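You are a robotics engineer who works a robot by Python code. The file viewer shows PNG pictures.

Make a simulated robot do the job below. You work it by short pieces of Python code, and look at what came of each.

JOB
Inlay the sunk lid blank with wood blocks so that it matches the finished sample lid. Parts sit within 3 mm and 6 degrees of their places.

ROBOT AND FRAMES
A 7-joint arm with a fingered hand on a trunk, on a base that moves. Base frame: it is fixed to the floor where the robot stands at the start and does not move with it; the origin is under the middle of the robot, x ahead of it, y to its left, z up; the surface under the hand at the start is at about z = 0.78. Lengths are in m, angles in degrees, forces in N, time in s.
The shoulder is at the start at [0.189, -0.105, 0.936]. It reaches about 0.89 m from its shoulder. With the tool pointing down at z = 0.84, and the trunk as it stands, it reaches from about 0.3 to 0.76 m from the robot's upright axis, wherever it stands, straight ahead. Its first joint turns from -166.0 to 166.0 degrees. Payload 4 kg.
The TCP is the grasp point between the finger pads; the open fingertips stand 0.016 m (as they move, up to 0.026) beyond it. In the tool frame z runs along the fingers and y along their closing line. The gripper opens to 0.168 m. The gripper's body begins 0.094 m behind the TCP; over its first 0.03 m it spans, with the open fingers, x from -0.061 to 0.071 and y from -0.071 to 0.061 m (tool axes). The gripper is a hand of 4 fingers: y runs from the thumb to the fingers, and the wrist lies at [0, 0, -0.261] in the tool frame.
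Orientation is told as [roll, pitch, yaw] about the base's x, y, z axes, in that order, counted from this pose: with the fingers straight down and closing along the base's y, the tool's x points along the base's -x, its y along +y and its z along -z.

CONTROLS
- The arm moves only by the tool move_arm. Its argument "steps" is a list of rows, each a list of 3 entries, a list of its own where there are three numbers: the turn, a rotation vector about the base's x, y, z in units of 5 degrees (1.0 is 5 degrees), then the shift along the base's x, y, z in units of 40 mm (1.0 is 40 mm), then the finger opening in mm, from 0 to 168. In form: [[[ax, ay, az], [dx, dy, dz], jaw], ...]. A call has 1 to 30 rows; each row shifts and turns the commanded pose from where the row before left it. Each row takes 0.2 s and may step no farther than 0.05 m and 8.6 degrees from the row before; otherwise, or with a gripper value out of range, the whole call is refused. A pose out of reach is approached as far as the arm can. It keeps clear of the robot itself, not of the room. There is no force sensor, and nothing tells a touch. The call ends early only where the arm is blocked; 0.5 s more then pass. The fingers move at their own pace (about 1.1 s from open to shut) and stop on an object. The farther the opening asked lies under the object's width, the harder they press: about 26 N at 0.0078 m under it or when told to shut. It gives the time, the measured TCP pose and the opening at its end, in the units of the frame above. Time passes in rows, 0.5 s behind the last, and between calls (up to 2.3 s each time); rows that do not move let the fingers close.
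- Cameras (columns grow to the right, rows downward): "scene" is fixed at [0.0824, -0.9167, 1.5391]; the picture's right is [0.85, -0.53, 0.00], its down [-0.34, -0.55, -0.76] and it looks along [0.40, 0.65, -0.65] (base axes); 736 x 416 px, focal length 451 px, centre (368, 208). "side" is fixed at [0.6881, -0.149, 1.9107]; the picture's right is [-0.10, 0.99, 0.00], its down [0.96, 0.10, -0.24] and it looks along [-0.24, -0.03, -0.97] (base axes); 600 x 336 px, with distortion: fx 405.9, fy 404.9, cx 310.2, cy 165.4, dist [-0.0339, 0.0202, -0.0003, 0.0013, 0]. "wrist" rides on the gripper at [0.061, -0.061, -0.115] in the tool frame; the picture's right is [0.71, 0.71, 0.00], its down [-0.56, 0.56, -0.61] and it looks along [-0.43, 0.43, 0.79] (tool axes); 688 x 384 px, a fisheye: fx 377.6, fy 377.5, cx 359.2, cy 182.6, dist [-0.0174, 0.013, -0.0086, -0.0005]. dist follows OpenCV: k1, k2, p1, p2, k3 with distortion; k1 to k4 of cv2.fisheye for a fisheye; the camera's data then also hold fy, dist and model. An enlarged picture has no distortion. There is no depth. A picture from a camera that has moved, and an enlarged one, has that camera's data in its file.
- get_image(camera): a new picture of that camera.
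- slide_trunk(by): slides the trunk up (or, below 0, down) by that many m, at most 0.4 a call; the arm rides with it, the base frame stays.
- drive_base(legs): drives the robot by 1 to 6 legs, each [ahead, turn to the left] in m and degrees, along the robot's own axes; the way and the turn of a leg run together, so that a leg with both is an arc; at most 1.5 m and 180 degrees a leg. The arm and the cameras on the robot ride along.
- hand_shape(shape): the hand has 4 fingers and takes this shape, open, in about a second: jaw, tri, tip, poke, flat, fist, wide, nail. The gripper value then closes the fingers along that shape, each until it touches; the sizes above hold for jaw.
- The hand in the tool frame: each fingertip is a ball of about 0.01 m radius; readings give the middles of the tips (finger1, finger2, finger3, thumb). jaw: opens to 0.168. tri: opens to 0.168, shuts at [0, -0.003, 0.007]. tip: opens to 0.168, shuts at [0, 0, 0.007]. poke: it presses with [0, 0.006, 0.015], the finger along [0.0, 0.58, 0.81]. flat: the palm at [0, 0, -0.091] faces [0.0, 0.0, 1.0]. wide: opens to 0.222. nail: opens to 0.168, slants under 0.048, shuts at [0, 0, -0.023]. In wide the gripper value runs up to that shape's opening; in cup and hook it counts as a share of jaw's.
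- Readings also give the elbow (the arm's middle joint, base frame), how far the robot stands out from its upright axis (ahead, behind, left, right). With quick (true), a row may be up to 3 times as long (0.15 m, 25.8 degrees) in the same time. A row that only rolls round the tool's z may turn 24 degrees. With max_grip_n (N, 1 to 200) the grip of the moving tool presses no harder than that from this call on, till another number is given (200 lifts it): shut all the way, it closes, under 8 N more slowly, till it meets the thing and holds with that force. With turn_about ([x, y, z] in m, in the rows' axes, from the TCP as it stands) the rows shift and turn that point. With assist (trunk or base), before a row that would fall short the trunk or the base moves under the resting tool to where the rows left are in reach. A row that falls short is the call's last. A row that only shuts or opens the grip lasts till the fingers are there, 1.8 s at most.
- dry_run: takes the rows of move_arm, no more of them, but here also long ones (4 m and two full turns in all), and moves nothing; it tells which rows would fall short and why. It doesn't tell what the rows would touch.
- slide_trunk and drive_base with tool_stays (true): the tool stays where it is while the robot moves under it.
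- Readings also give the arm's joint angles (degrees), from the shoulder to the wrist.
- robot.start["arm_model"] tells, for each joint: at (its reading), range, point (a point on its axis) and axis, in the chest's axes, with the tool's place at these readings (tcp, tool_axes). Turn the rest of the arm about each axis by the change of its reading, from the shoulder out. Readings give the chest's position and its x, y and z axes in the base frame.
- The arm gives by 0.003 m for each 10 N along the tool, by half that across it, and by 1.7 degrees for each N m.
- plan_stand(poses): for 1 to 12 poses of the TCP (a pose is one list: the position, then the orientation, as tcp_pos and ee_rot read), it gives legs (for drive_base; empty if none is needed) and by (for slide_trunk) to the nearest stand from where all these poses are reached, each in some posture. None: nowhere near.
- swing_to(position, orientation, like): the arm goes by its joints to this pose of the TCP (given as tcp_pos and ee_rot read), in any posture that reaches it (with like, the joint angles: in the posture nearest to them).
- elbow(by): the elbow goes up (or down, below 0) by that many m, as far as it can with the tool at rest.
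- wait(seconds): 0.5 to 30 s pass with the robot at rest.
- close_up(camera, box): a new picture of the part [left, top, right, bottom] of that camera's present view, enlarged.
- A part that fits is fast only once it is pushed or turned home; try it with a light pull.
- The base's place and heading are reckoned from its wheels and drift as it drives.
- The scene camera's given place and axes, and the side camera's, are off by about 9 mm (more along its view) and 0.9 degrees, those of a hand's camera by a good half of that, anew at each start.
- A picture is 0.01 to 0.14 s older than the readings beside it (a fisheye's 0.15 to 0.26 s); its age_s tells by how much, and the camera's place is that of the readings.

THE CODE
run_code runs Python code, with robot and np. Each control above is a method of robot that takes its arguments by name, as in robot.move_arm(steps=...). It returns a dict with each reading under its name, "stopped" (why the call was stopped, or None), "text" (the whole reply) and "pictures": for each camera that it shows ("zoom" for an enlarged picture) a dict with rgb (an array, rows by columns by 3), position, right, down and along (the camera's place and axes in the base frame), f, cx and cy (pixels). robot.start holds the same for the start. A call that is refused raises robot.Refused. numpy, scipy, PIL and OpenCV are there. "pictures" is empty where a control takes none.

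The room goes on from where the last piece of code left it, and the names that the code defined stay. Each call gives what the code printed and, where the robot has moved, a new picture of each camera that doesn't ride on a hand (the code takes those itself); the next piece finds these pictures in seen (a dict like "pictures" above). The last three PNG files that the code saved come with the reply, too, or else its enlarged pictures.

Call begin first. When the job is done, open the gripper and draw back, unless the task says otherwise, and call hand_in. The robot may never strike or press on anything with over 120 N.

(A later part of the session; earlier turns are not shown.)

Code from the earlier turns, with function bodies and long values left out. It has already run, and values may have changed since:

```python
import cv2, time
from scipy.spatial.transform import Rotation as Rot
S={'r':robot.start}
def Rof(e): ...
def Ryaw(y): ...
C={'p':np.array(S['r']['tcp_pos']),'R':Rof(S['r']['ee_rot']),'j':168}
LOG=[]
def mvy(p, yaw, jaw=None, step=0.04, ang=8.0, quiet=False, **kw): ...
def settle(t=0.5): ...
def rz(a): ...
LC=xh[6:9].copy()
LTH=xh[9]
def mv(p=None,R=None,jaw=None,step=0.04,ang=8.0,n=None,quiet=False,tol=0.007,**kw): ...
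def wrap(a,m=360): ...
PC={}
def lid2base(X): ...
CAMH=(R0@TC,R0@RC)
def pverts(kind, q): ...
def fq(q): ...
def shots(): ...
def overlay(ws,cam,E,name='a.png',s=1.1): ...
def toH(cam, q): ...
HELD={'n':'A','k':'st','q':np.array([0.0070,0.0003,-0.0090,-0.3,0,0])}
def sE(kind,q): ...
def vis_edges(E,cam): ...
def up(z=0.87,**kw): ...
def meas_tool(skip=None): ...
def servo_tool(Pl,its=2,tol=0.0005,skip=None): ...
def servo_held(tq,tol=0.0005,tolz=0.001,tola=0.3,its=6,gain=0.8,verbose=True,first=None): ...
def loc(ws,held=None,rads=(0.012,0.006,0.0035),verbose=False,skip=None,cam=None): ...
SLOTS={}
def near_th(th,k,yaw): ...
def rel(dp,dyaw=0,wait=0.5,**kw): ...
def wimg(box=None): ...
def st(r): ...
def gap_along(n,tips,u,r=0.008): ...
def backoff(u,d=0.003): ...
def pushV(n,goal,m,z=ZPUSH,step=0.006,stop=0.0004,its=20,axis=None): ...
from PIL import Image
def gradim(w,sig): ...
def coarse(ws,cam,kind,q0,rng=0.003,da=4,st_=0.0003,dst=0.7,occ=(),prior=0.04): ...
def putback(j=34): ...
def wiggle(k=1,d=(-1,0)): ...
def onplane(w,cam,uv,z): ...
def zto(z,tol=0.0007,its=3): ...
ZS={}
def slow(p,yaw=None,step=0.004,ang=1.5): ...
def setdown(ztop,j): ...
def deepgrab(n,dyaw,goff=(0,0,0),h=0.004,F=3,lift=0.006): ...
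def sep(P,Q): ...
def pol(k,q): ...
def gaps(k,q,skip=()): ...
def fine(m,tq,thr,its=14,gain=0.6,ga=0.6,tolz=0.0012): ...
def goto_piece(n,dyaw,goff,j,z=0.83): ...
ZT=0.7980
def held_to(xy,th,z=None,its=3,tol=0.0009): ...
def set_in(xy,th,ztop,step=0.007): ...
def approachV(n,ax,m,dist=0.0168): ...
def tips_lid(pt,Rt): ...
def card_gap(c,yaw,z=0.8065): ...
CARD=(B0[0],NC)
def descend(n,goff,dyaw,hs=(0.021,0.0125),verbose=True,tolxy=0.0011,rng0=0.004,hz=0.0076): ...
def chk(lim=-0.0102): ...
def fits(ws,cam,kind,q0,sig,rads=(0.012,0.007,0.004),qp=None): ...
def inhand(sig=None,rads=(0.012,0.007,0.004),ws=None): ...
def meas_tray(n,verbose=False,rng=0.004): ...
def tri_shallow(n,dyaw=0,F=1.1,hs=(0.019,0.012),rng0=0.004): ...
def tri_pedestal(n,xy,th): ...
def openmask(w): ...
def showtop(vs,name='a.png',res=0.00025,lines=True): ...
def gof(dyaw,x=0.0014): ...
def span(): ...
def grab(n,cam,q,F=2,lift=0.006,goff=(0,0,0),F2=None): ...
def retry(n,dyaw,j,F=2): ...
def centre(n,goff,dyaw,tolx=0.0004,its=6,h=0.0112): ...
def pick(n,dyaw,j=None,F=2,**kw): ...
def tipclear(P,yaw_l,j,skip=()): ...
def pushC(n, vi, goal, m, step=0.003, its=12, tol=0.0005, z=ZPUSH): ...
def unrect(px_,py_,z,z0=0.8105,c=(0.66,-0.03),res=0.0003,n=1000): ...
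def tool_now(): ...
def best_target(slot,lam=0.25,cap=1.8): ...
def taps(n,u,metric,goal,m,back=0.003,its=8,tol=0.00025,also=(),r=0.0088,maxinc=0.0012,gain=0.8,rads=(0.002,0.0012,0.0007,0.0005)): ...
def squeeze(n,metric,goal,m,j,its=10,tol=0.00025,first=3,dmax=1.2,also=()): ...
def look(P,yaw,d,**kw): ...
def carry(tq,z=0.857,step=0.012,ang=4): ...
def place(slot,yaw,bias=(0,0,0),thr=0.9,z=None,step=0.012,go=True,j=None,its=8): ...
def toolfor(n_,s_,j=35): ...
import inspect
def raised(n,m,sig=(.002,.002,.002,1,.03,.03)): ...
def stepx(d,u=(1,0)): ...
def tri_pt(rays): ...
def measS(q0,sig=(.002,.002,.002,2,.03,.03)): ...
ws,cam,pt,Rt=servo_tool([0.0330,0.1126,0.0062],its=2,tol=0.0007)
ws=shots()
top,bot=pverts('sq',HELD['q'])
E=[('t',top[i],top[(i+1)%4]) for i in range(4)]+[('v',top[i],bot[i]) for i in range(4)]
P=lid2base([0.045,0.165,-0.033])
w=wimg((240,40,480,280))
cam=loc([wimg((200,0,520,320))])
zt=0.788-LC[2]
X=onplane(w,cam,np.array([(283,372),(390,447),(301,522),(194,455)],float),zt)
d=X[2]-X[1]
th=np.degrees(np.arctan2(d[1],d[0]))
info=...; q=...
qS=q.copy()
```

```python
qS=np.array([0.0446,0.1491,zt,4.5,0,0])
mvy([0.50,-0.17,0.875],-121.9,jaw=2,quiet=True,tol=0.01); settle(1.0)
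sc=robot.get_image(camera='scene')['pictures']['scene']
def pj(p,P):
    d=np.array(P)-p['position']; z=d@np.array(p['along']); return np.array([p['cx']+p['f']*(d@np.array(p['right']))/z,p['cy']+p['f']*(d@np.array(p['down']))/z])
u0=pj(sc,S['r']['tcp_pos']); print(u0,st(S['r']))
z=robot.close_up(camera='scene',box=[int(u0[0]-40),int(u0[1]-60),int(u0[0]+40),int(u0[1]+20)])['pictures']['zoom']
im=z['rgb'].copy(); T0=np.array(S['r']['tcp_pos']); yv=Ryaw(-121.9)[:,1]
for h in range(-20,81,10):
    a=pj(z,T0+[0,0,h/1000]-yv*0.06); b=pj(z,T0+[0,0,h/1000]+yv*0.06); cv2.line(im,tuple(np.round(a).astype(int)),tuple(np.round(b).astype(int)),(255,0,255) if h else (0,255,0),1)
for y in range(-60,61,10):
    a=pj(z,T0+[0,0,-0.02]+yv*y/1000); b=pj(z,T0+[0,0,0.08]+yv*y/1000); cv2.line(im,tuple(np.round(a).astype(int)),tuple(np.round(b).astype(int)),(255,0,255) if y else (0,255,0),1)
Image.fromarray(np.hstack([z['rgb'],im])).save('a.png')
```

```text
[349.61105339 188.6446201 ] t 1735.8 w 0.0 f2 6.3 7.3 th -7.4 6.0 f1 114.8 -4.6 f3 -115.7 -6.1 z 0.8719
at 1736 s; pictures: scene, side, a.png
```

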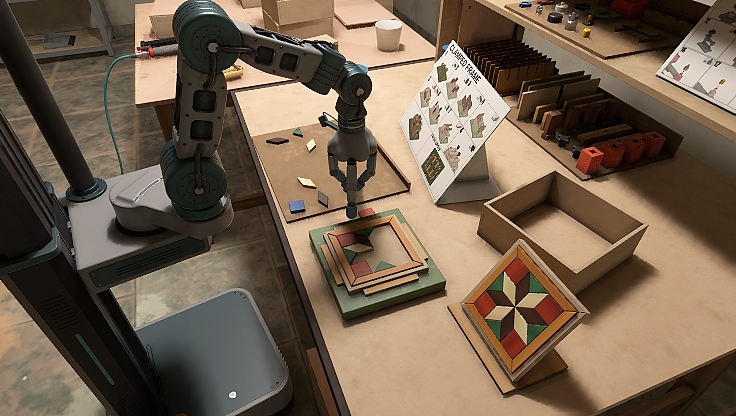

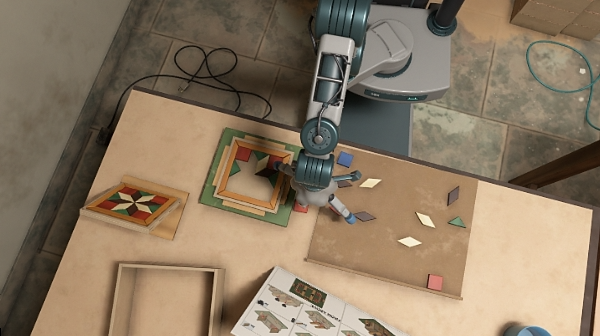

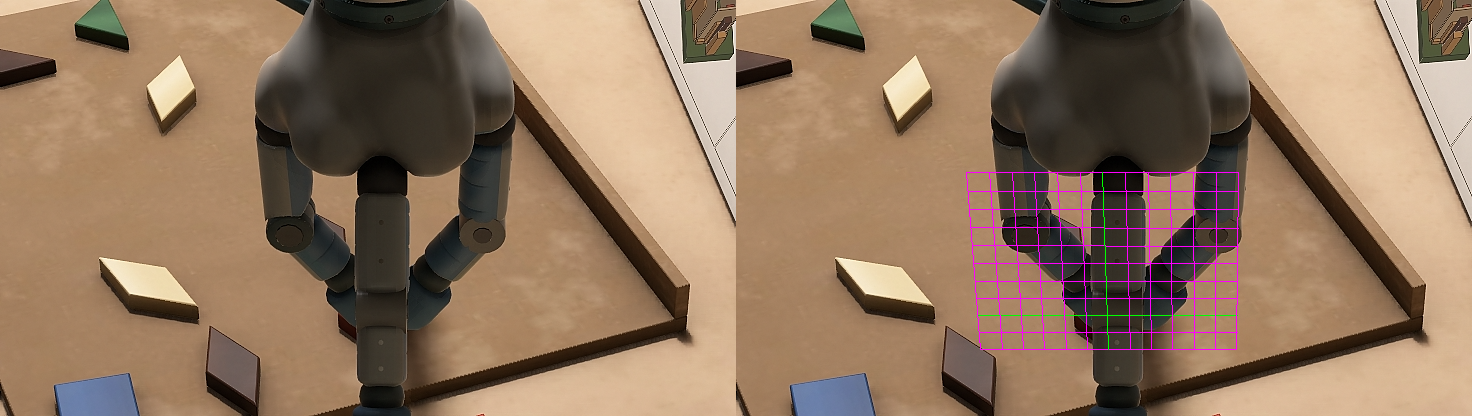

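```python
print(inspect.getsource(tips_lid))
mv(jaw=10,n=1,quiet=True,max_grip_n=1.5); mv(jaw=0,n=1,quiet=True); settle(1.0); print(st(S['r']))
TL=Rot.from_rotvec(rz(LTH)@np.array([-np.radians(10),0,0])).as_matrix()
yl=4.5; mvy(lid2base([0.012,0.153,0.05]),LTH+yl,quiet=True,tol=0.01)
mv(lid2base([0.012,0.155,0.02]),TL@Ryaw(LTH+yl),step=0.008,ang=3,quiet=True); settle()
def relT(d,yl_=None,step=0.003):
    mv(C['p']+rz(LTH)@np.array(d),C['R'] if yl_ is None else TL@Ryaw(LTH+yl_),step=step,ang=1.5,quiet=True); settle()
def measT(q0):
    ws,cam,pt,Rt=meas_tool(); q,sc=coarse(ws,cam,'sq',[q0[0],q0[1],zt,q0[3],0,0],rng=0.003,da=3,st_=0.0005,dst=1,prior=0.05)
    q,info=fits(ws,cam,'sq',q,[.003,.003,.0002,2,1e-4,1e-4],rads=(0.005,0.004),qp=[q[0],q[1],zt,q[3],0,0]); tp=np.array(tips_lid(pt,Rt))
    print('tool',(pt*1000).round(1),'tips',(tp*1000).round(1).tolist(),'sq',fq(q)[:32],info['n'],info['inl'],loc.info['n']); return ws,cam,pt,Rt,q
ws,cam,pt,Rt,qS=measT(qS); relT(np.array([0.012,0.1535,-0.002])-pt,step=0.005)
ws,cam,pt,Rt,qS=measT(qS); overlay(ws,cam,vis_edges(sE('sq',qS),cam))
```

```text
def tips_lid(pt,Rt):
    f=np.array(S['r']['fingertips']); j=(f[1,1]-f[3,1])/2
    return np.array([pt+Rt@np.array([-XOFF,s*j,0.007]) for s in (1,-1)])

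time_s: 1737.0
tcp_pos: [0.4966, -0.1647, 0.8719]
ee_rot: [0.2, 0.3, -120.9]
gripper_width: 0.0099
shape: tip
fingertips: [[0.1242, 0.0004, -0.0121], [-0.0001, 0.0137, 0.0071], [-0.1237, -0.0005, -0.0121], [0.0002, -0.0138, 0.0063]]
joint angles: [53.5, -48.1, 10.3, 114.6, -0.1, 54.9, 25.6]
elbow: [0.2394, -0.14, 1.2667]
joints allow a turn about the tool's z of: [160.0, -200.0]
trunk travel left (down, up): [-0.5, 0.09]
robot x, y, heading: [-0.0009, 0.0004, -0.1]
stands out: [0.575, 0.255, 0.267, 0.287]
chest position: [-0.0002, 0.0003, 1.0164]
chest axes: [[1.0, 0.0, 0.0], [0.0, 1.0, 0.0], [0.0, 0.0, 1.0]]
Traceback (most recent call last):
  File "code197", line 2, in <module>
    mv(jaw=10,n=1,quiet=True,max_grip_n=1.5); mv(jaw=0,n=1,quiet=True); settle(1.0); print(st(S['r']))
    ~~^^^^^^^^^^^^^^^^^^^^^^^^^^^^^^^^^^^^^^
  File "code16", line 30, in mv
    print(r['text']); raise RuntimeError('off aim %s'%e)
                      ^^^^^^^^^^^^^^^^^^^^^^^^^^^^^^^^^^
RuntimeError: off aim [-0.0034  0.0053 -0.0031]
at 1737 s; pictures: scene, side
```

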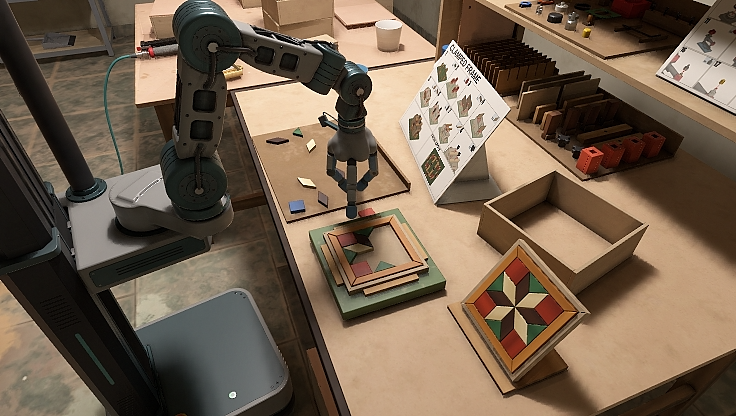

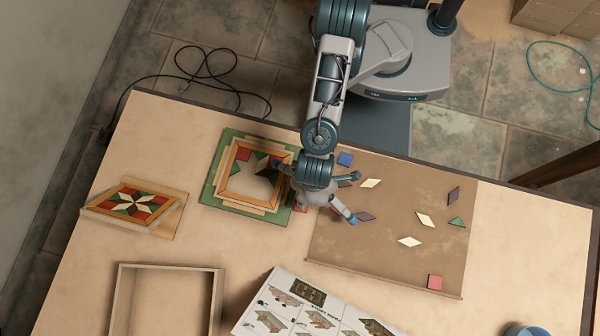

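```python
def resync(n=40):
    e=np.mean([np.array(r['tcp_pos'])-p for p,R,r in LOG[-n:]],0); er=np.mean([Rot.from_matrix(Rof(r['ee_rot'])@R.T).as_rotvec() for p,R,r in LOG[-n:]],0)
    print('resync',(e*1000).round(1),np.degrees(er).round(2)); C['p']=C['p']+e; C['R']=Rot.from_rotvec(er).as_matrix()@C['R']; LOG.clear()
resync(25)
mv(jaw=0,n=1,quiet=True); settle(1.0); print(st(S['r']))
TL=Rot.from_rotvec(rz(LTH)@np.array([-np.radians(10),0,0])).as_matrix()
yl=4.5; mvy(lid2base([0.012,0.153,0.05]),LTH+yl,quiet=True,tol=0.01)
mv(lid2base([0.012,0.155,0.02]),TL@Ryaw(LTH+yl),step=0.008,ang=3,quiet=True); settle()
def relT(d,yl_=None,step=0.003):
    mv(C['p']+rz(LTH)@np.array(d),C['R'] if yl_ is None else TL@Ryaw(LTH+yl_),step=step,ang=1.5,quiet=True); settle()
def measT(q0):
    ws,cam,pt,Rt=meas_tool(); q,sc=coarse(ws,cam,'sq',[q0[0],q0[1],zt,q0[3],0,0],rng=0.003,da=3,st_=0.0005,dst=1,prior=0.05)
    q,info=fits(ws,cam,'sq',q,[.003,.003,.0002,2,1e-4,1e-4],rads=(0.005,0.004),qp=[q[0],q[1],zt,q[3],0,0]); tp=np.array(tips_lid(pt,Rt))
    print('tool',(pt*1000).round(1),'tips',(tp*1000).round(1).tolist(),'sq',fq(q)[:32],info['n'],info['inl'],loc.info['n']); return ws,cam,pt,Rt,q
ws,cam,pt,Rt,qS=measT(qS); relT(np.array([0.012,0.1535,-0.002])-pt,step=0.005)
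ws,cam,pt,Rt,qS=measT(qS); overlay(ws,cam,vis_edges(sE('sq',qS),cam))
```

```text
resync [-3.3  3.  -3.2] [ 0.07 -0.14  0.9 ]
t 1738.9 w 0.2 f2 8.3 7.0 th -8.4 6.2 f1 120.5 -10.2 f3 -121.5 -10.4 z 0.8719
tool [ 12.1 156.4  22.8] tips [[10.0, 163.3, 14.5], [11.4, 146.9, 17.3]] sq 43.40 146.17 -33.53 th 0.23 tilt 33 0.88 31
tool [ 15.1 154.2  -2.4] tips [[13.0, 161.1, -10.7], [14.4, 144.7, -7.8]] sq 44.28 149.12 -33.53 th 5.06 tilt 56 1.0 27
at 1746 s; pictures: scene, side, a.png
```

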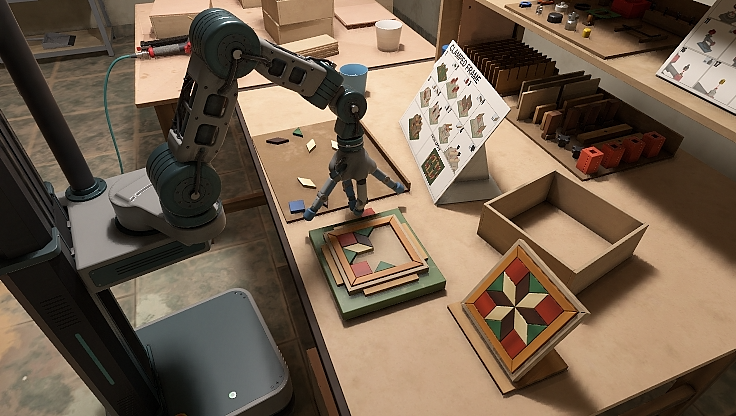

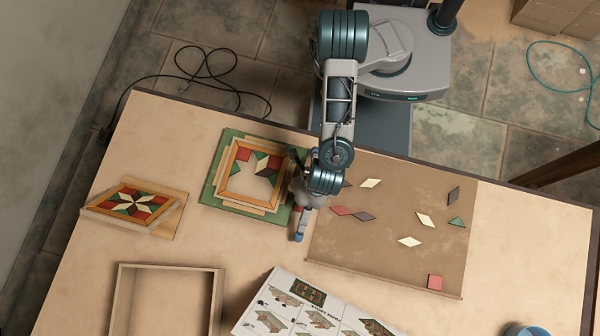

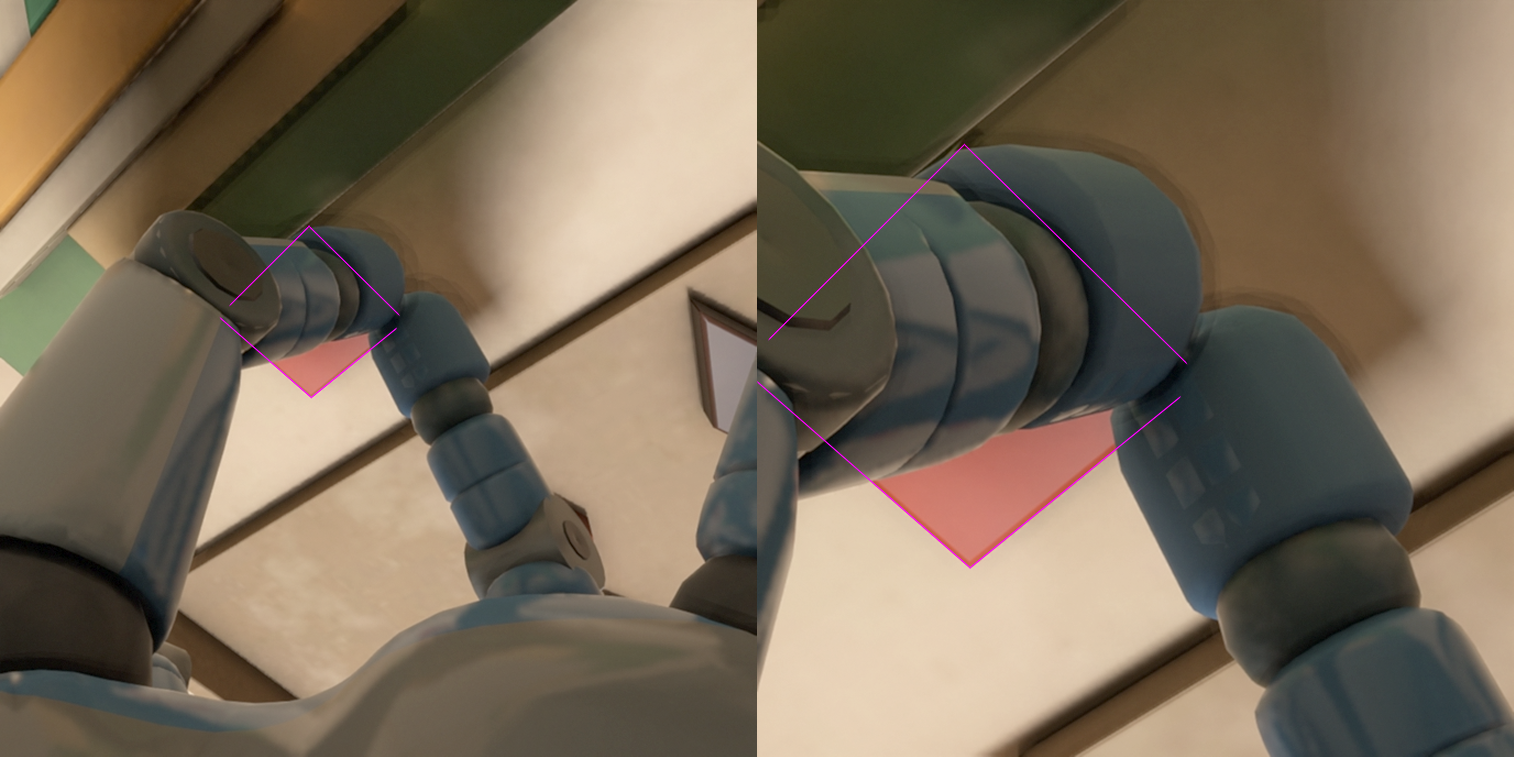

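```python
relT([-0.002,0.0005,-0.014]); ws,cam,pt,Rt,qS=measT(qS)
tp=tips_lid(pt,Rt); relT([0,0.1455-tp[1][1],-0.0308-tp[0][2]],step=0.002); ws,cam,pt,Rt,qS=measT(qS); print(st(S['r']))
relT([0.006,0,0],step=0.002); qS[0]+=0.001; ws,cam,pt,Rt,qS=measT(qS)
for i in range(3):
    tp=tips_lid(pt,Rt); p0=pt.copy()
    relT([0.008,0.0006,0.6*(-0.0308-tp[0][2])],step=0.002); qS[:2]+=[0.008,0.0006]; ws,cam,pt,Rt,qS=measT(qS)
overlay(ws,cam,vis_edges(sE('sq',qS),cam))
```

```text
tool [ 11.3 154.7 -17.6] tips [[9.2, 161.6, -25.9], [10.6, 145.2, -23.1]] sq 44.37 149.35 -33.53 th 5.10 tilt 73 1.0 23
tool [ 10.6 155.  -22.3] tips [[8.6, 161.9, -30.6], [10.0, 145.5, -27.8]] sq 44.34 149.36 -33.53 th 5.13 tilt 70 1.0 21
t 1749.2 w 0.2 f2 8.3 7.0 th -8.4 6.2 f1 120.5 -10.2 f3 -121.5 -10.4 z 0.7985
tool [ 15.5 154.3 -21.9] tips [[13.5, 160.7, -30.2], [14.8, 145.2, -27.5]] sq 44.34 149.31 -33.53 th 5.05 tilt 72 1.0 21
tool [ 24.8 156.1 -22.5] tips [[22.8, 162.5, -30.8], [24.1, 146.9, -28.1]] sq 52.61 149.19 -33.53 th 0.68 tilt 68 1.0 22
tool [ 32.6 156.  -21.6] tips [[30.5, 162.5, -29.8], [31.9, 146.8, -27.1]] sq 61.07 149.67 -33.53 th 1.03 tilt 68 1.0 20
tool [ 40.8 155.2 -22.2] tips [[38.8, 161.7, -30.4], [40.1, 146.1, -27.7]] sq 68.81 149.22 -33.53 th 1.18 tilt 70 1.0 20
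at 1756 s; pictures: scene, side, a.png
```

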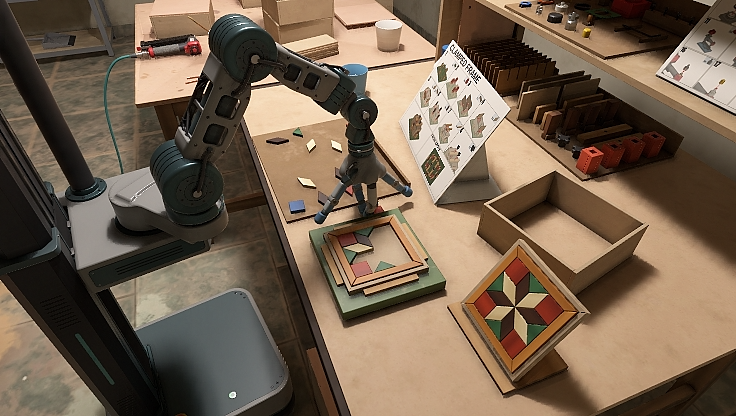

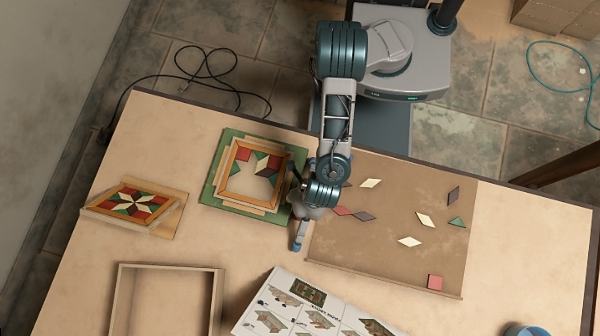

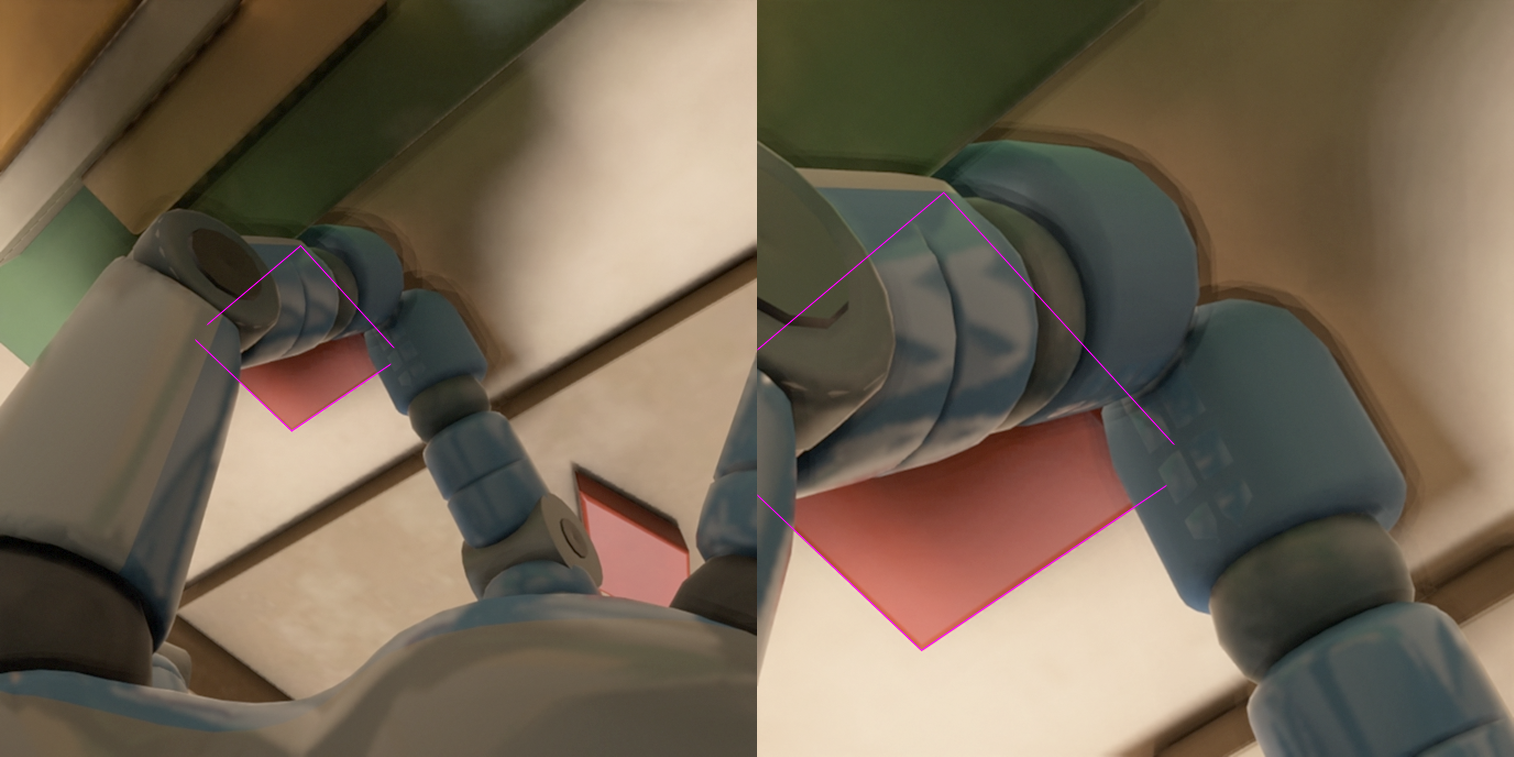

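```python
def card_now():
    r=S['r']; R=Rof(r['ee_rot']); p=np.array(r['tcp_pos']); return [round(((p+R@np.array(f)-CARD[0])@CARD[1]-0.011)*1000,1) for f in r['fingertips']]
for i in range(7):
    tp=tips_lid(pt,Rt); yl=min(yl+1.3,11.0); d=min(0.008,0.1225-qS[0]); cg=min(card_now())
    if d<0.002 or cg-d*800<6: break
    dy=d*np.tan(np.radians(yl-1))
    relT([d,dy,0.6*(-0.0308-tp[0][2])],yl,step=0.002); qS[:2]+=[d,dy]; qS[3]+=0.8; ws,cam,pt,Rt,qS=measT(qS); print(card_now())
overlay(ws,cam,vis_edges(sE('sq',qS),cam))
```

```text
tool [ 49.4 156.9 -23.1] tips [[47.2, 163.0, -31.3], [48.8, 148.0, -28.6]] sq 76.97 150.06 -33.53 th 1.42 tilt 66 1.0 27
[np.float64(252.1), np.float64(144.2), np.float64(50.2), np.float64(141.3)]
tool [ 54.8 157.4 -22.4] tips [[52.4, 163.3, -30.6], [54.3, 148.7, -28.0]] sq 82.68 150.97 -33.53 th 1.83 tilt 64 1.0 20
[np.float64(245.9), np.float64(137.2), np.float64(44.5), np.float64(135.2)]
tool [ 65.9 158.6 -23.1] tips [[63.3, 165.0, -31.3], [65.7, 149.4, -28.6]] sq 93.80 151.65 -33.53 th 2.27 tilt 66 1.0 28
[np.float64(236.8), np.float64(129.4), np.float64(36.1), np.float64(126.4)]
tool [ 73.4 160.  -22.7] tips [[70.7, 166.3, -30.9], [73.4, 150.7, -28.2]] sq 101.50 152.58 -33.53 th 2.37 til 64 1.0 28
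[np.float64(230.6), np.float64(122.7), np.float64(31.6), np.float64(120.7)]
tool [ 81.6 160.9 -22.1] tips [[78.8, 167.2, -30.3], [81.8, 151.7, -27.6]] sq 110.36 153.35 -33.53 th 2.15 til 64 1.0 27
[np.float64(222.3), np.float64(114.9), np.float64(24.1), np.float64(112.7)]
tool [ 89.7 162.6 -22. ] tips [[86.9, 168.9, -30.3], [90.0, 153.3, -27.5]] sq 118.31 154.12 -33.53 th 1.81 til 62 1.0 27
[np.float64(215.6), np.float64(108.2), np.float64(17.3), np.float64(106.0)]
tool [ 92.3 164.  -23. ] tips [[89.5, 170.3, -31.2], [92.5, 154.7, -28.5]] sq 120.08 154.33 -33.53 th 1.82 til 62 1.0 18
[np.float64(214.1), np.float64(106.7), np.float64(15.8), np.float64(104.5)]
at 1769 s; pictures: scene, side, a.png
```

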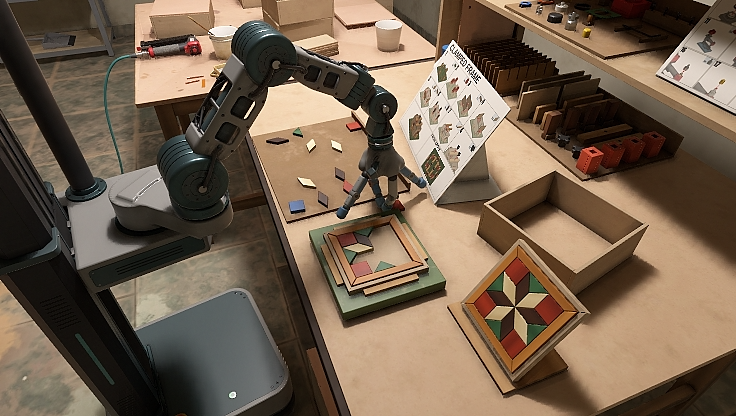

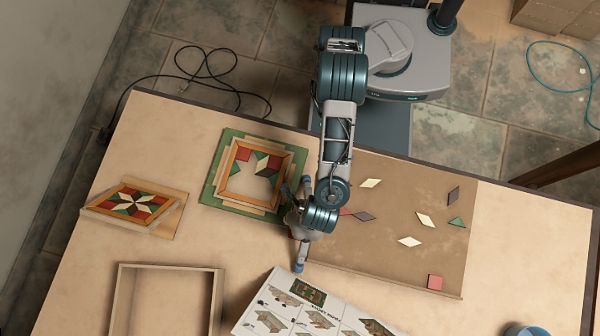

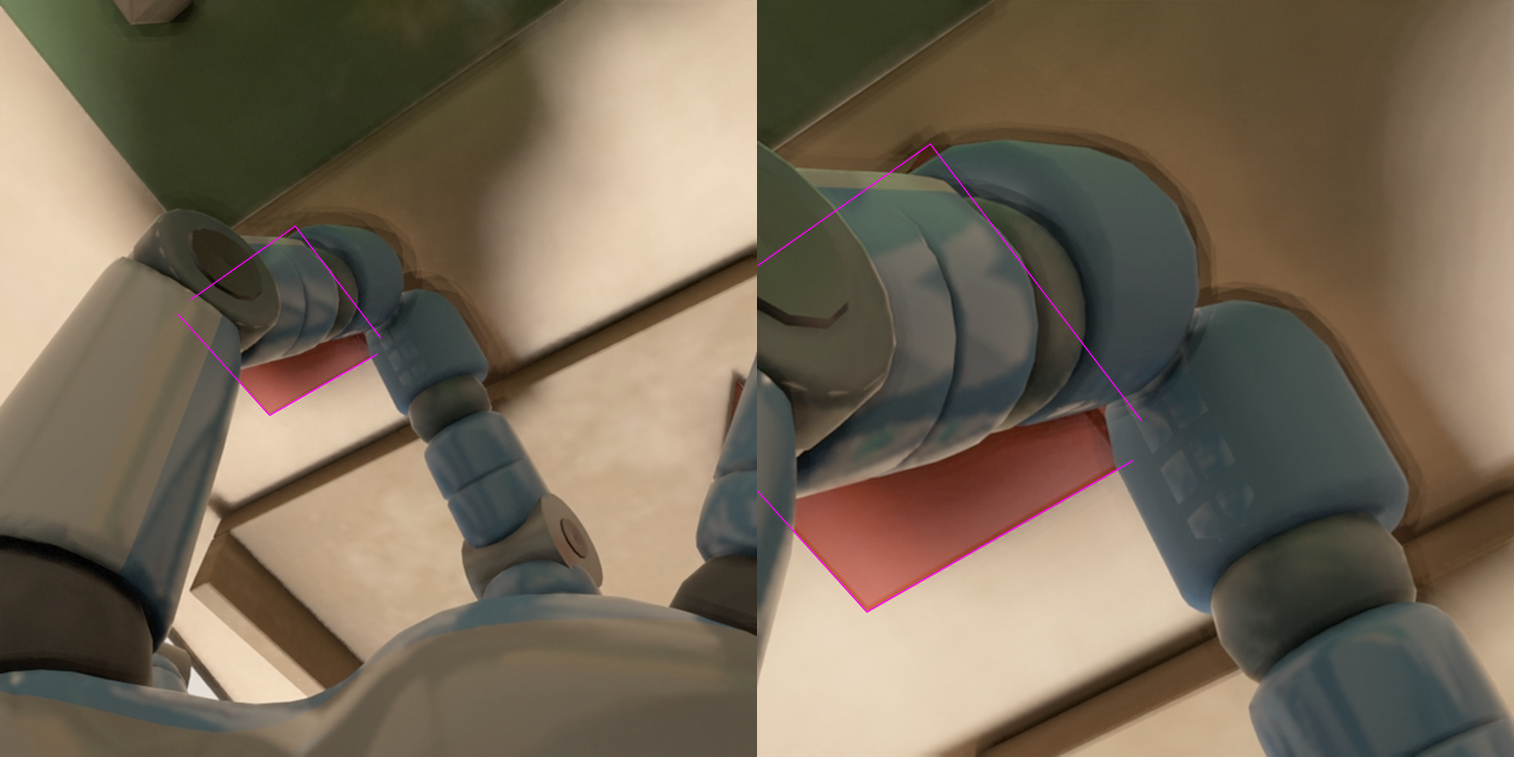

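```python
relT([-0.002,-0.005,0.0005],step=0.002); ws,cam,pt,Rt,qS=measT(qS)
for i in range(3):
    if min(card_now())<9: break
    relT([0.004,0.0003,0],step=0.002); qS[0]+=0.003; qS[3]+=1; ws,cam,pt,Rt,qS=measT(qS); print(card_now())
relT([-0.004,0.001,0.002],step=0.002); relT([-0.004,0.004,0.04],step=0.006)
mv(jaw=45,n=1,quiet=True); 
p=lid2base(qS[:3]); PC['S3']=['sq',np.array([p[0],p[1],qS[3]+LTH])]; ZS['S3']=0.788; print(PC['S3'])
yaw=PC['S3'][1][2]-90; print(card_gap(p[:2],yaw,0.797))
C['yaw']=LTH+yl; up(0.865); mvy([p[0],p[1],0.865],yaw,quiet=True,tol=0.01); settle()
Image.fromarray(wimg()['rgb']).save('a.png')
```

```text
tool [ 90.5 158.3 -22. ] tips [[87.7, 164.7, -30.2], [90.7, 149.1, -27.5]] sq 120.48 155.03 -33.53 th 1.78 til 68 1.0 20
tool [ 94.6 158.9 -21.9] tips [[91.8, 165.3, -30.1], [94.8, 149.7, -27.4]] sq 123.46 155.37 -33.53 th 2.18 til 68 1.0 29
[np.float64(211.4), np.float64(104.0), np.float64(13.2), np.float64(101.8)]
tool [ 96.3 159.7 -22.1] tips [[93.4, 166.1, -30.3], [96.5, 150.5, -27.6]] sq 125.09 155.77 -33.53 th 2.44 til 66 1.0 19
[np.float64(209.8), np.float64(102.4), np.float64(11.4), np.float64(100.2)]
tool [101.3 159.5 -22.9] tips [[98.4, 165.9, -31.1], [101.5, 150.3, -28.4]] sq 129.02 155.73 -33.53 th 3.82 til 66 1.0 19
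[np.float64(206.0), np.float64(98.6), np.float64(7.8), np.float64(96.4)]
['sq', array([ 0.60489174, -0.2027085 , -5.94145052])]
[105, 62, 99, 60, 121, 90, 179]
at 1784 s; pictures: scene, side, a.png
```

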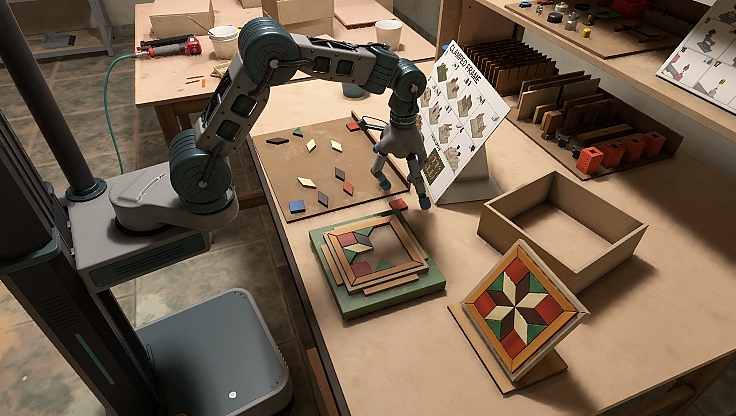

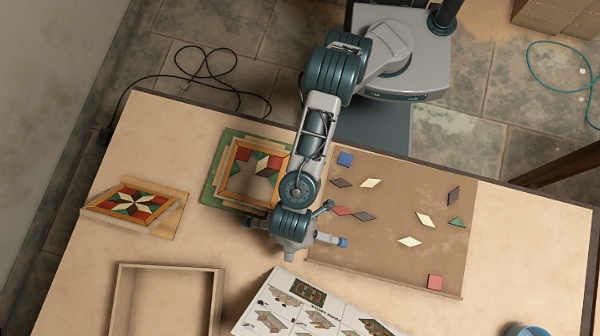

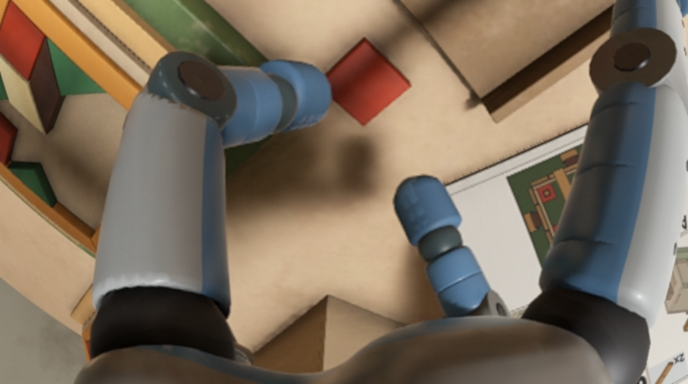

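```python
g=gof(-90); p=PC['S3'][1]; c=p[:2]+(rz(p[2])@g)[:2]
mvy([c[0],c[1],0.835],C['yaw'],step=0.008,quiet=True); settle()
ws,cam,pt,Rt=meas_tool(); f=np.array(S['r']['fingertips']); print('side fingers in lid',[((pt+Rt@f[i])*1000).round(0) for i in (0,2)])
mvy([c[0],c[1],0.820],C['yaw'],step=0.005,quiet=True); settle()
ws,cam,q=descend('S3',g,-90,hz=0.0095); ws,cam,q=centre('S3',g,-90,h=0.0085,tolx=0.0008,its=5); print(st(S['r']),fq(q))
overlay(ws,cam,vis_edges(sE('sq',q),cam))
```

```text
side fingers in lid [array([122., 280.,  28.]), array([138.,  33.,  28.])]
 tool in piece [-0.04 -0.03 32.49] -0.02 z 0.8207 jump [1.5 0.8 0.1] 158 0.94
 tool in piece [ 0.31  0.78 20.91] -0.07 z 0.8101 jump [-1.   0.2  0. ] 166 0.93
 tool in piece [-0.18 -0.28 12.5 ] -0.08 z 0.8019 jump [0.6 0.2 0. ] 170 0.93
 tool in piece [-0.98  0.14  9.91] -0.01 z 0.7981 jump [-0.3 -0.5 -0.1] 180 0.93
 tool in piece [-0.97  0.12  9.89] 0.01 z 0.7981 181 0.92
 tool in piece [-0.03 -0.35  8.93] 0.01 z 0.7980 178 0.93
t 1791.8 w 43.9 f2 31.9 7.1 th -31.9 7.4 f1 123.8 -12.5 f3 -124.0 -11.5 z 0.7977 606.85 -201.68 789.10 th -5.88 tilt 0.00 -0.00
at 1792 s; pictures: scene, side, a.png
```

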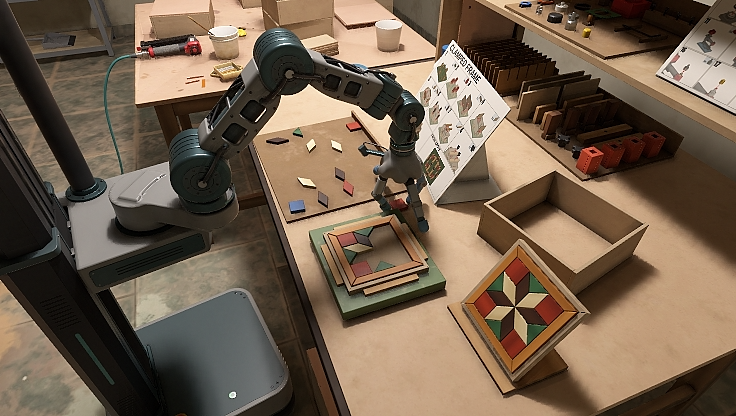

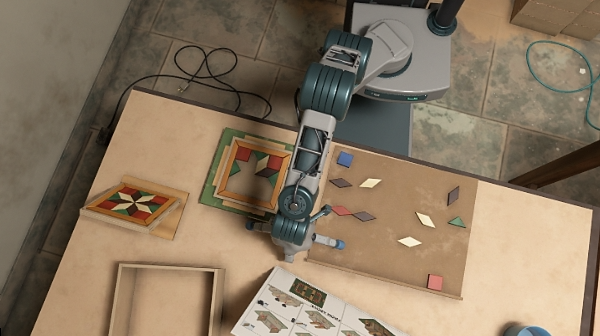

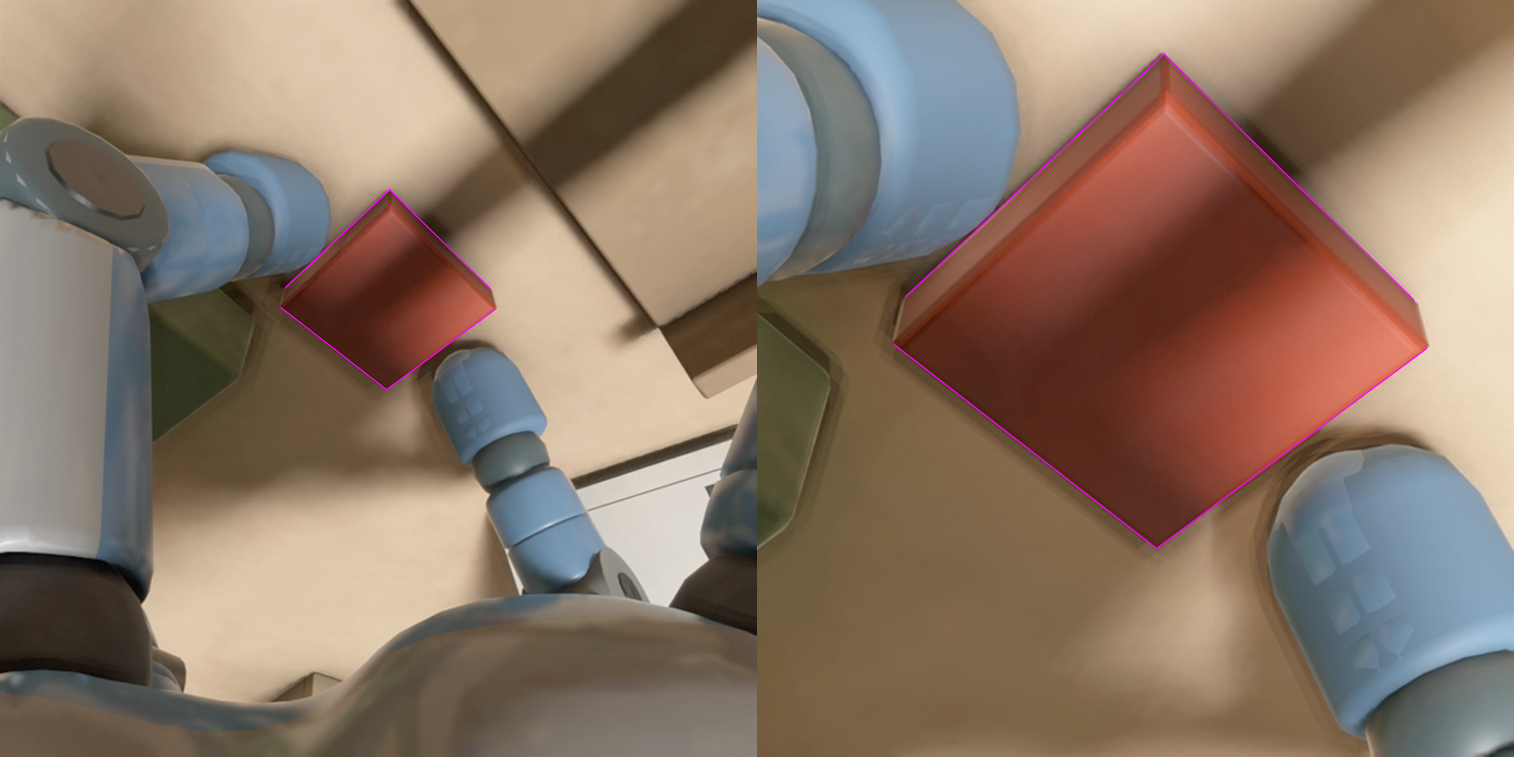

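```python
rel([0,0,-0.0006],step=0.001)
ws,cam,q,pt,Rt,info=meas_tray('S3',rng=0.0018); print(pt[2]-q[2],st(S['r']))
grab('S3',cam,q,F=1.3,goff=g,lift=0.004)
ws=slow([C['p'][0],C['p'][1],0.8115],step=0.002)
ws=slow([C['p'][0]+0.002,-0.075,0.8125],step=0.008)
ws=slow([C['p'][0],C['p'][1],0.8205],step=0.002)
pd=PC['D2'][1]; yaw=pd[2]-180; qh=HELD['q']; p=np.r_[pd[:2]-(rz(yaw)@qh[:3])[:2],0.8205]
ws=slow(p,yaw,step=0.008,ang=2)
held_to(pd[:2],pd[2]-90,its=2,tol=0.0015)
setdown(ZT+0.0093,45)
ws,cam,q,pt,Rt,info=meas_tray('S3'); print(fq(q),info); overlay(ws,cam,vis_edges(sE('sq',q),cam))
```

```text
0.008914682981995381 t 1792.7 w 43.9 f2 31.9 7.1 th -31.9 7.4 f1 123.8 -12.5 f3 -124.0 -11.5 z 0.7976
 shut t 1794.6 w 33.7 f2 27.5 6.7 th -26.2 6.8 f1 122.0 -11.5 f3 -122.1 -10.0 z 0.7977
    -0.87 0.37 -8.74 th 90.17 tilt 0.74 0.88 {'n': 127, 'med': 0.19, 'inl': 0.94, 'mag': 7.5}
   t 1797.7 w 34.0 f2 27.5 6.7 th -26.2 6.8 f1 122.0 -11.5 f3 -122.1 -10.0 z 0.7977 -0.78 0.77 -9.14 th 90.06 tilt -0.07 0.55 128 0.94
   t 1798.9 w 34.0 f2 27.5 6.7 th -26.2 6.8 f1 122.0 -11.5 f3 -122.1 -10.0 z 0.8024 -0.74 0.73 -9.15 th 90.18 tilt 0.13 0.77 128 0.96
   t 1800.7 w 34.0 f2 27.5 6.7 th -26.2 6.8 f1 122.0 -11.5 f3 -122.1 -10.0 z 0.8144 -0.72 0.77 -9.24 th 90.19 tilt 0.14 0.77 129 0.95
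   t 1805.0 w 34.0 f2 27.5 6.7 th -26.2 6.8 f1 122.0 -11.5 f3 -122.1 -10.0 z 0.8146 -0.83 0.66 -9.00 th 90.06 tilt 0.03 0.72 129 0.95
   t 1806.8 w 34.0 f2 27.5 6.7 th -26.2 6.8 f1 122.0 -11.5 f3 -122.1 -10.0 z 0.8228 -0.80 0.70 -9.09 th 90.08 tilt 0.02 0.73 129 0.96
   t 1810.0 w 34.0 f2 27.5 6.7 th -26.2 6.8 f1 122.0 -11.5 f3 -122.1 -10.0 z 0.8221 -0.94 0.66 -9.01 th 89.90 tilt -0.25 0.43 129 0.99
  held 534.62 -20.35 812.36 th -3.97 tilt 0.26 0.43
down 534.13 -20.35 809.25 th -4.07 tilt 0.40 0.58 t 1811.4 w 34.0 f2 27.5 6.7 th -26.2 6.8 f1 122.0 -11.5 f3 -122.1 -10.0 z 0.8183
534.06 -20.27 808.53 th -4.09 tilt 0.00 -0.00 {'n': 180, 'med': 0.26, 'inl': 0.99, 'mag': 7.2}
at 1813 s; pictures: scene, side, a.png
```

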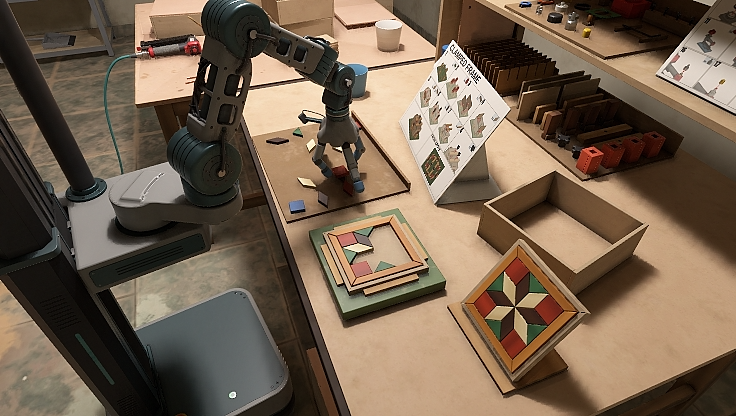

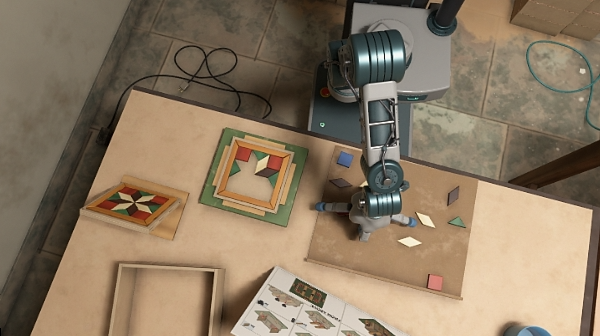

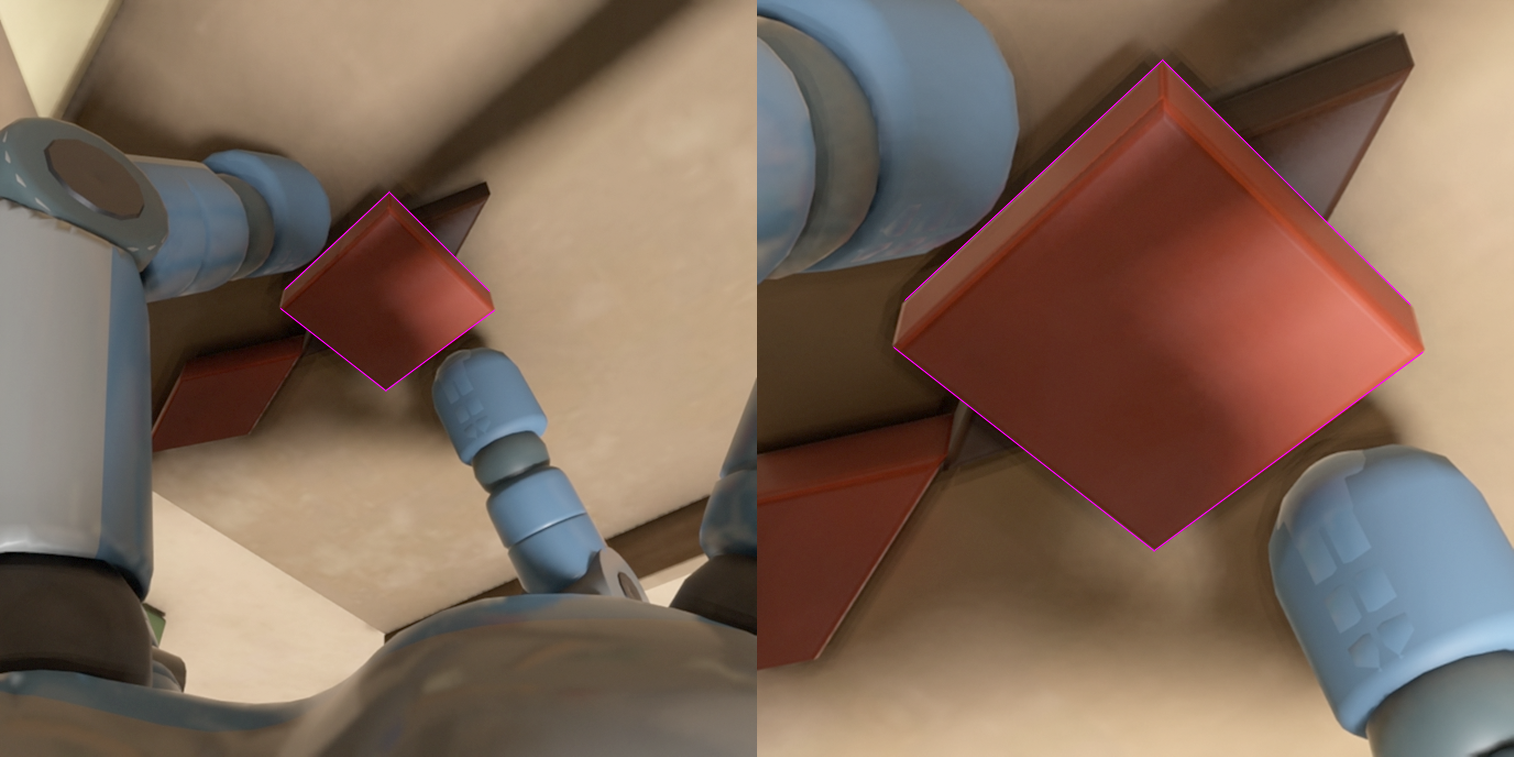

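```python
PC['S3'][1]=np.array([q[0],q[1],q[3]]); ZS['S3']=0.8083
deepgrab('S3',-90,goff=g,h=0.0052,F=2,lift=0.006)
settle(1.5); ws=chk()
s=SLOTS['sq0'][1]; th=near_th(s[2],'sq',-99.8); xy=s[:2]+np.array([-0.0006,-0.0006])
carry([xy[0],xy[1],0.023,th],step=0.008,ang=3)
m,ok=servo_held([xy[0],xy[1],0.0195,th],tol=0.0012,tolz=0.0015,tola=0.6,its=2)
m,ok=servo_held([xy[0],xy[1],0.0172,th],tol=0.0005,tolz=0.001,tola=0.4,its=1,first=m,gain=0.7)
m,ok=fine(m,[xy[0],xy[1],0.0172,th],1.5,its=6); print(ok,loc.info)
```

```text
tool in piece [-0.51  0.37  9.65] -0.14 {'n': 180, 'med': 0.24, 'inl': 0.99, 'mag': 7.0}
 tool in piece [-0.9  -0.65  6.18] -0.13 {'n': 177, 'med': 0.26, 'inl': 0.99, 'mag': 6.8}
 tool in piece [-0.24  0.35  5.16] -0.15 {'n': 175, 'med': 0.26, 'inl': 1.0, 'mag': 6.4}
 shut t 1817.3 w 35.0 f2 26.7 7.0 th -25.9 6.2 f1 119.4 -8.9 f3 -118.7 -8.4 z 0.8129
    -1.05 0.41 -4.42 th 89.83 tilt -0.62 0.43 {'n': 124, 'med': 0.26, 'inl': 1.0, 'mag': 5.7}
   t 1818.8 w 35.0 f2 26.7 7.0 th -25.9 6.2 f1 119.4 -8.9 f3 -118.7 -8.4 z 0.8190 -1.01 0.46 -4.58 th 89.87 tilt -0.31 0.40 123 0.96
   t 1820.3 w 35.0 f2 26.7 7.0 th -25.9 6.2 f1 119.4 -8.9 f3 -118.7 -8.4 z 0.8190 -1.00 0.47 -4.61 th 89.87 tilt -0.24 0.39 124 0.94
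   t 1824.2 w 35.0 f2 26.7 7.0 th -25.9 6.2 f1 119.4 -8.9 f3 -118.7 -8.4 z 0.8575 -0.81 0.53 -4.76 th 90.27 tilt -0.15 1.05 121 0.99
yaw -99.6 t 1832.0 w 35.0 f2 26.7 7.0 th -25.9 6.2 f1 119.4 -8.9 f3 -118.7 -8.4 z 0.8589
 lid 44.99 44.06 24.78 th 0.69 tilt 0.40 -0.27 | hand -0.90 0.54 -4.64 90.2 124 0.92
 lid 45.34 45.57 19.01 th -0.40 tilt 0.29 0.03 | hand -0.94 0.52 -4.59 90.1 124 0.94
 lid 44.67 45.15 18.73 th 0.37 tilt 0.53 0.06 | hand -0.93 0.51 -4.60 90.1 124 0.94
    gaps [(1.58, 'T1'), (2.57, 'B'), (2.8, 'Cs')]
 lid 46.45 46.00 17.24 th 0.03 tilt 0.25 -0.74 | hand -0.93 0.07 -4.41 90.1 123 0.88
    gaps [(1.12, 'Cs'), (1.82, 'B'), (2.24, 'T1')]
 lid 46.45 46.03 17.20 th 0.04 tilt 0.32 -0.80 | hand -0.92 0.08 -4.40 90.2 123 0.89
    gaps [(1.12, 'Cs'), (1.79, 'B'), (2.21, 'T1')]
 lid 44.98 45.33 18.18 th 0.45 tilt 0.58 -0.77 | hand -0.92 0.23 -4.42 90.1 123 0.89
    gaps [(1.68, 'T1'), (2.36, 'B'), (2.45, 'Cs')]
True {'n': 349, 'med': 0.39, 'inl': 0.79, 'dx': array([-1.31,  0.25, -0.01, -0.17,  3.23, -1.55])}
at 1838 s; pictures: scene, side, a.png
```

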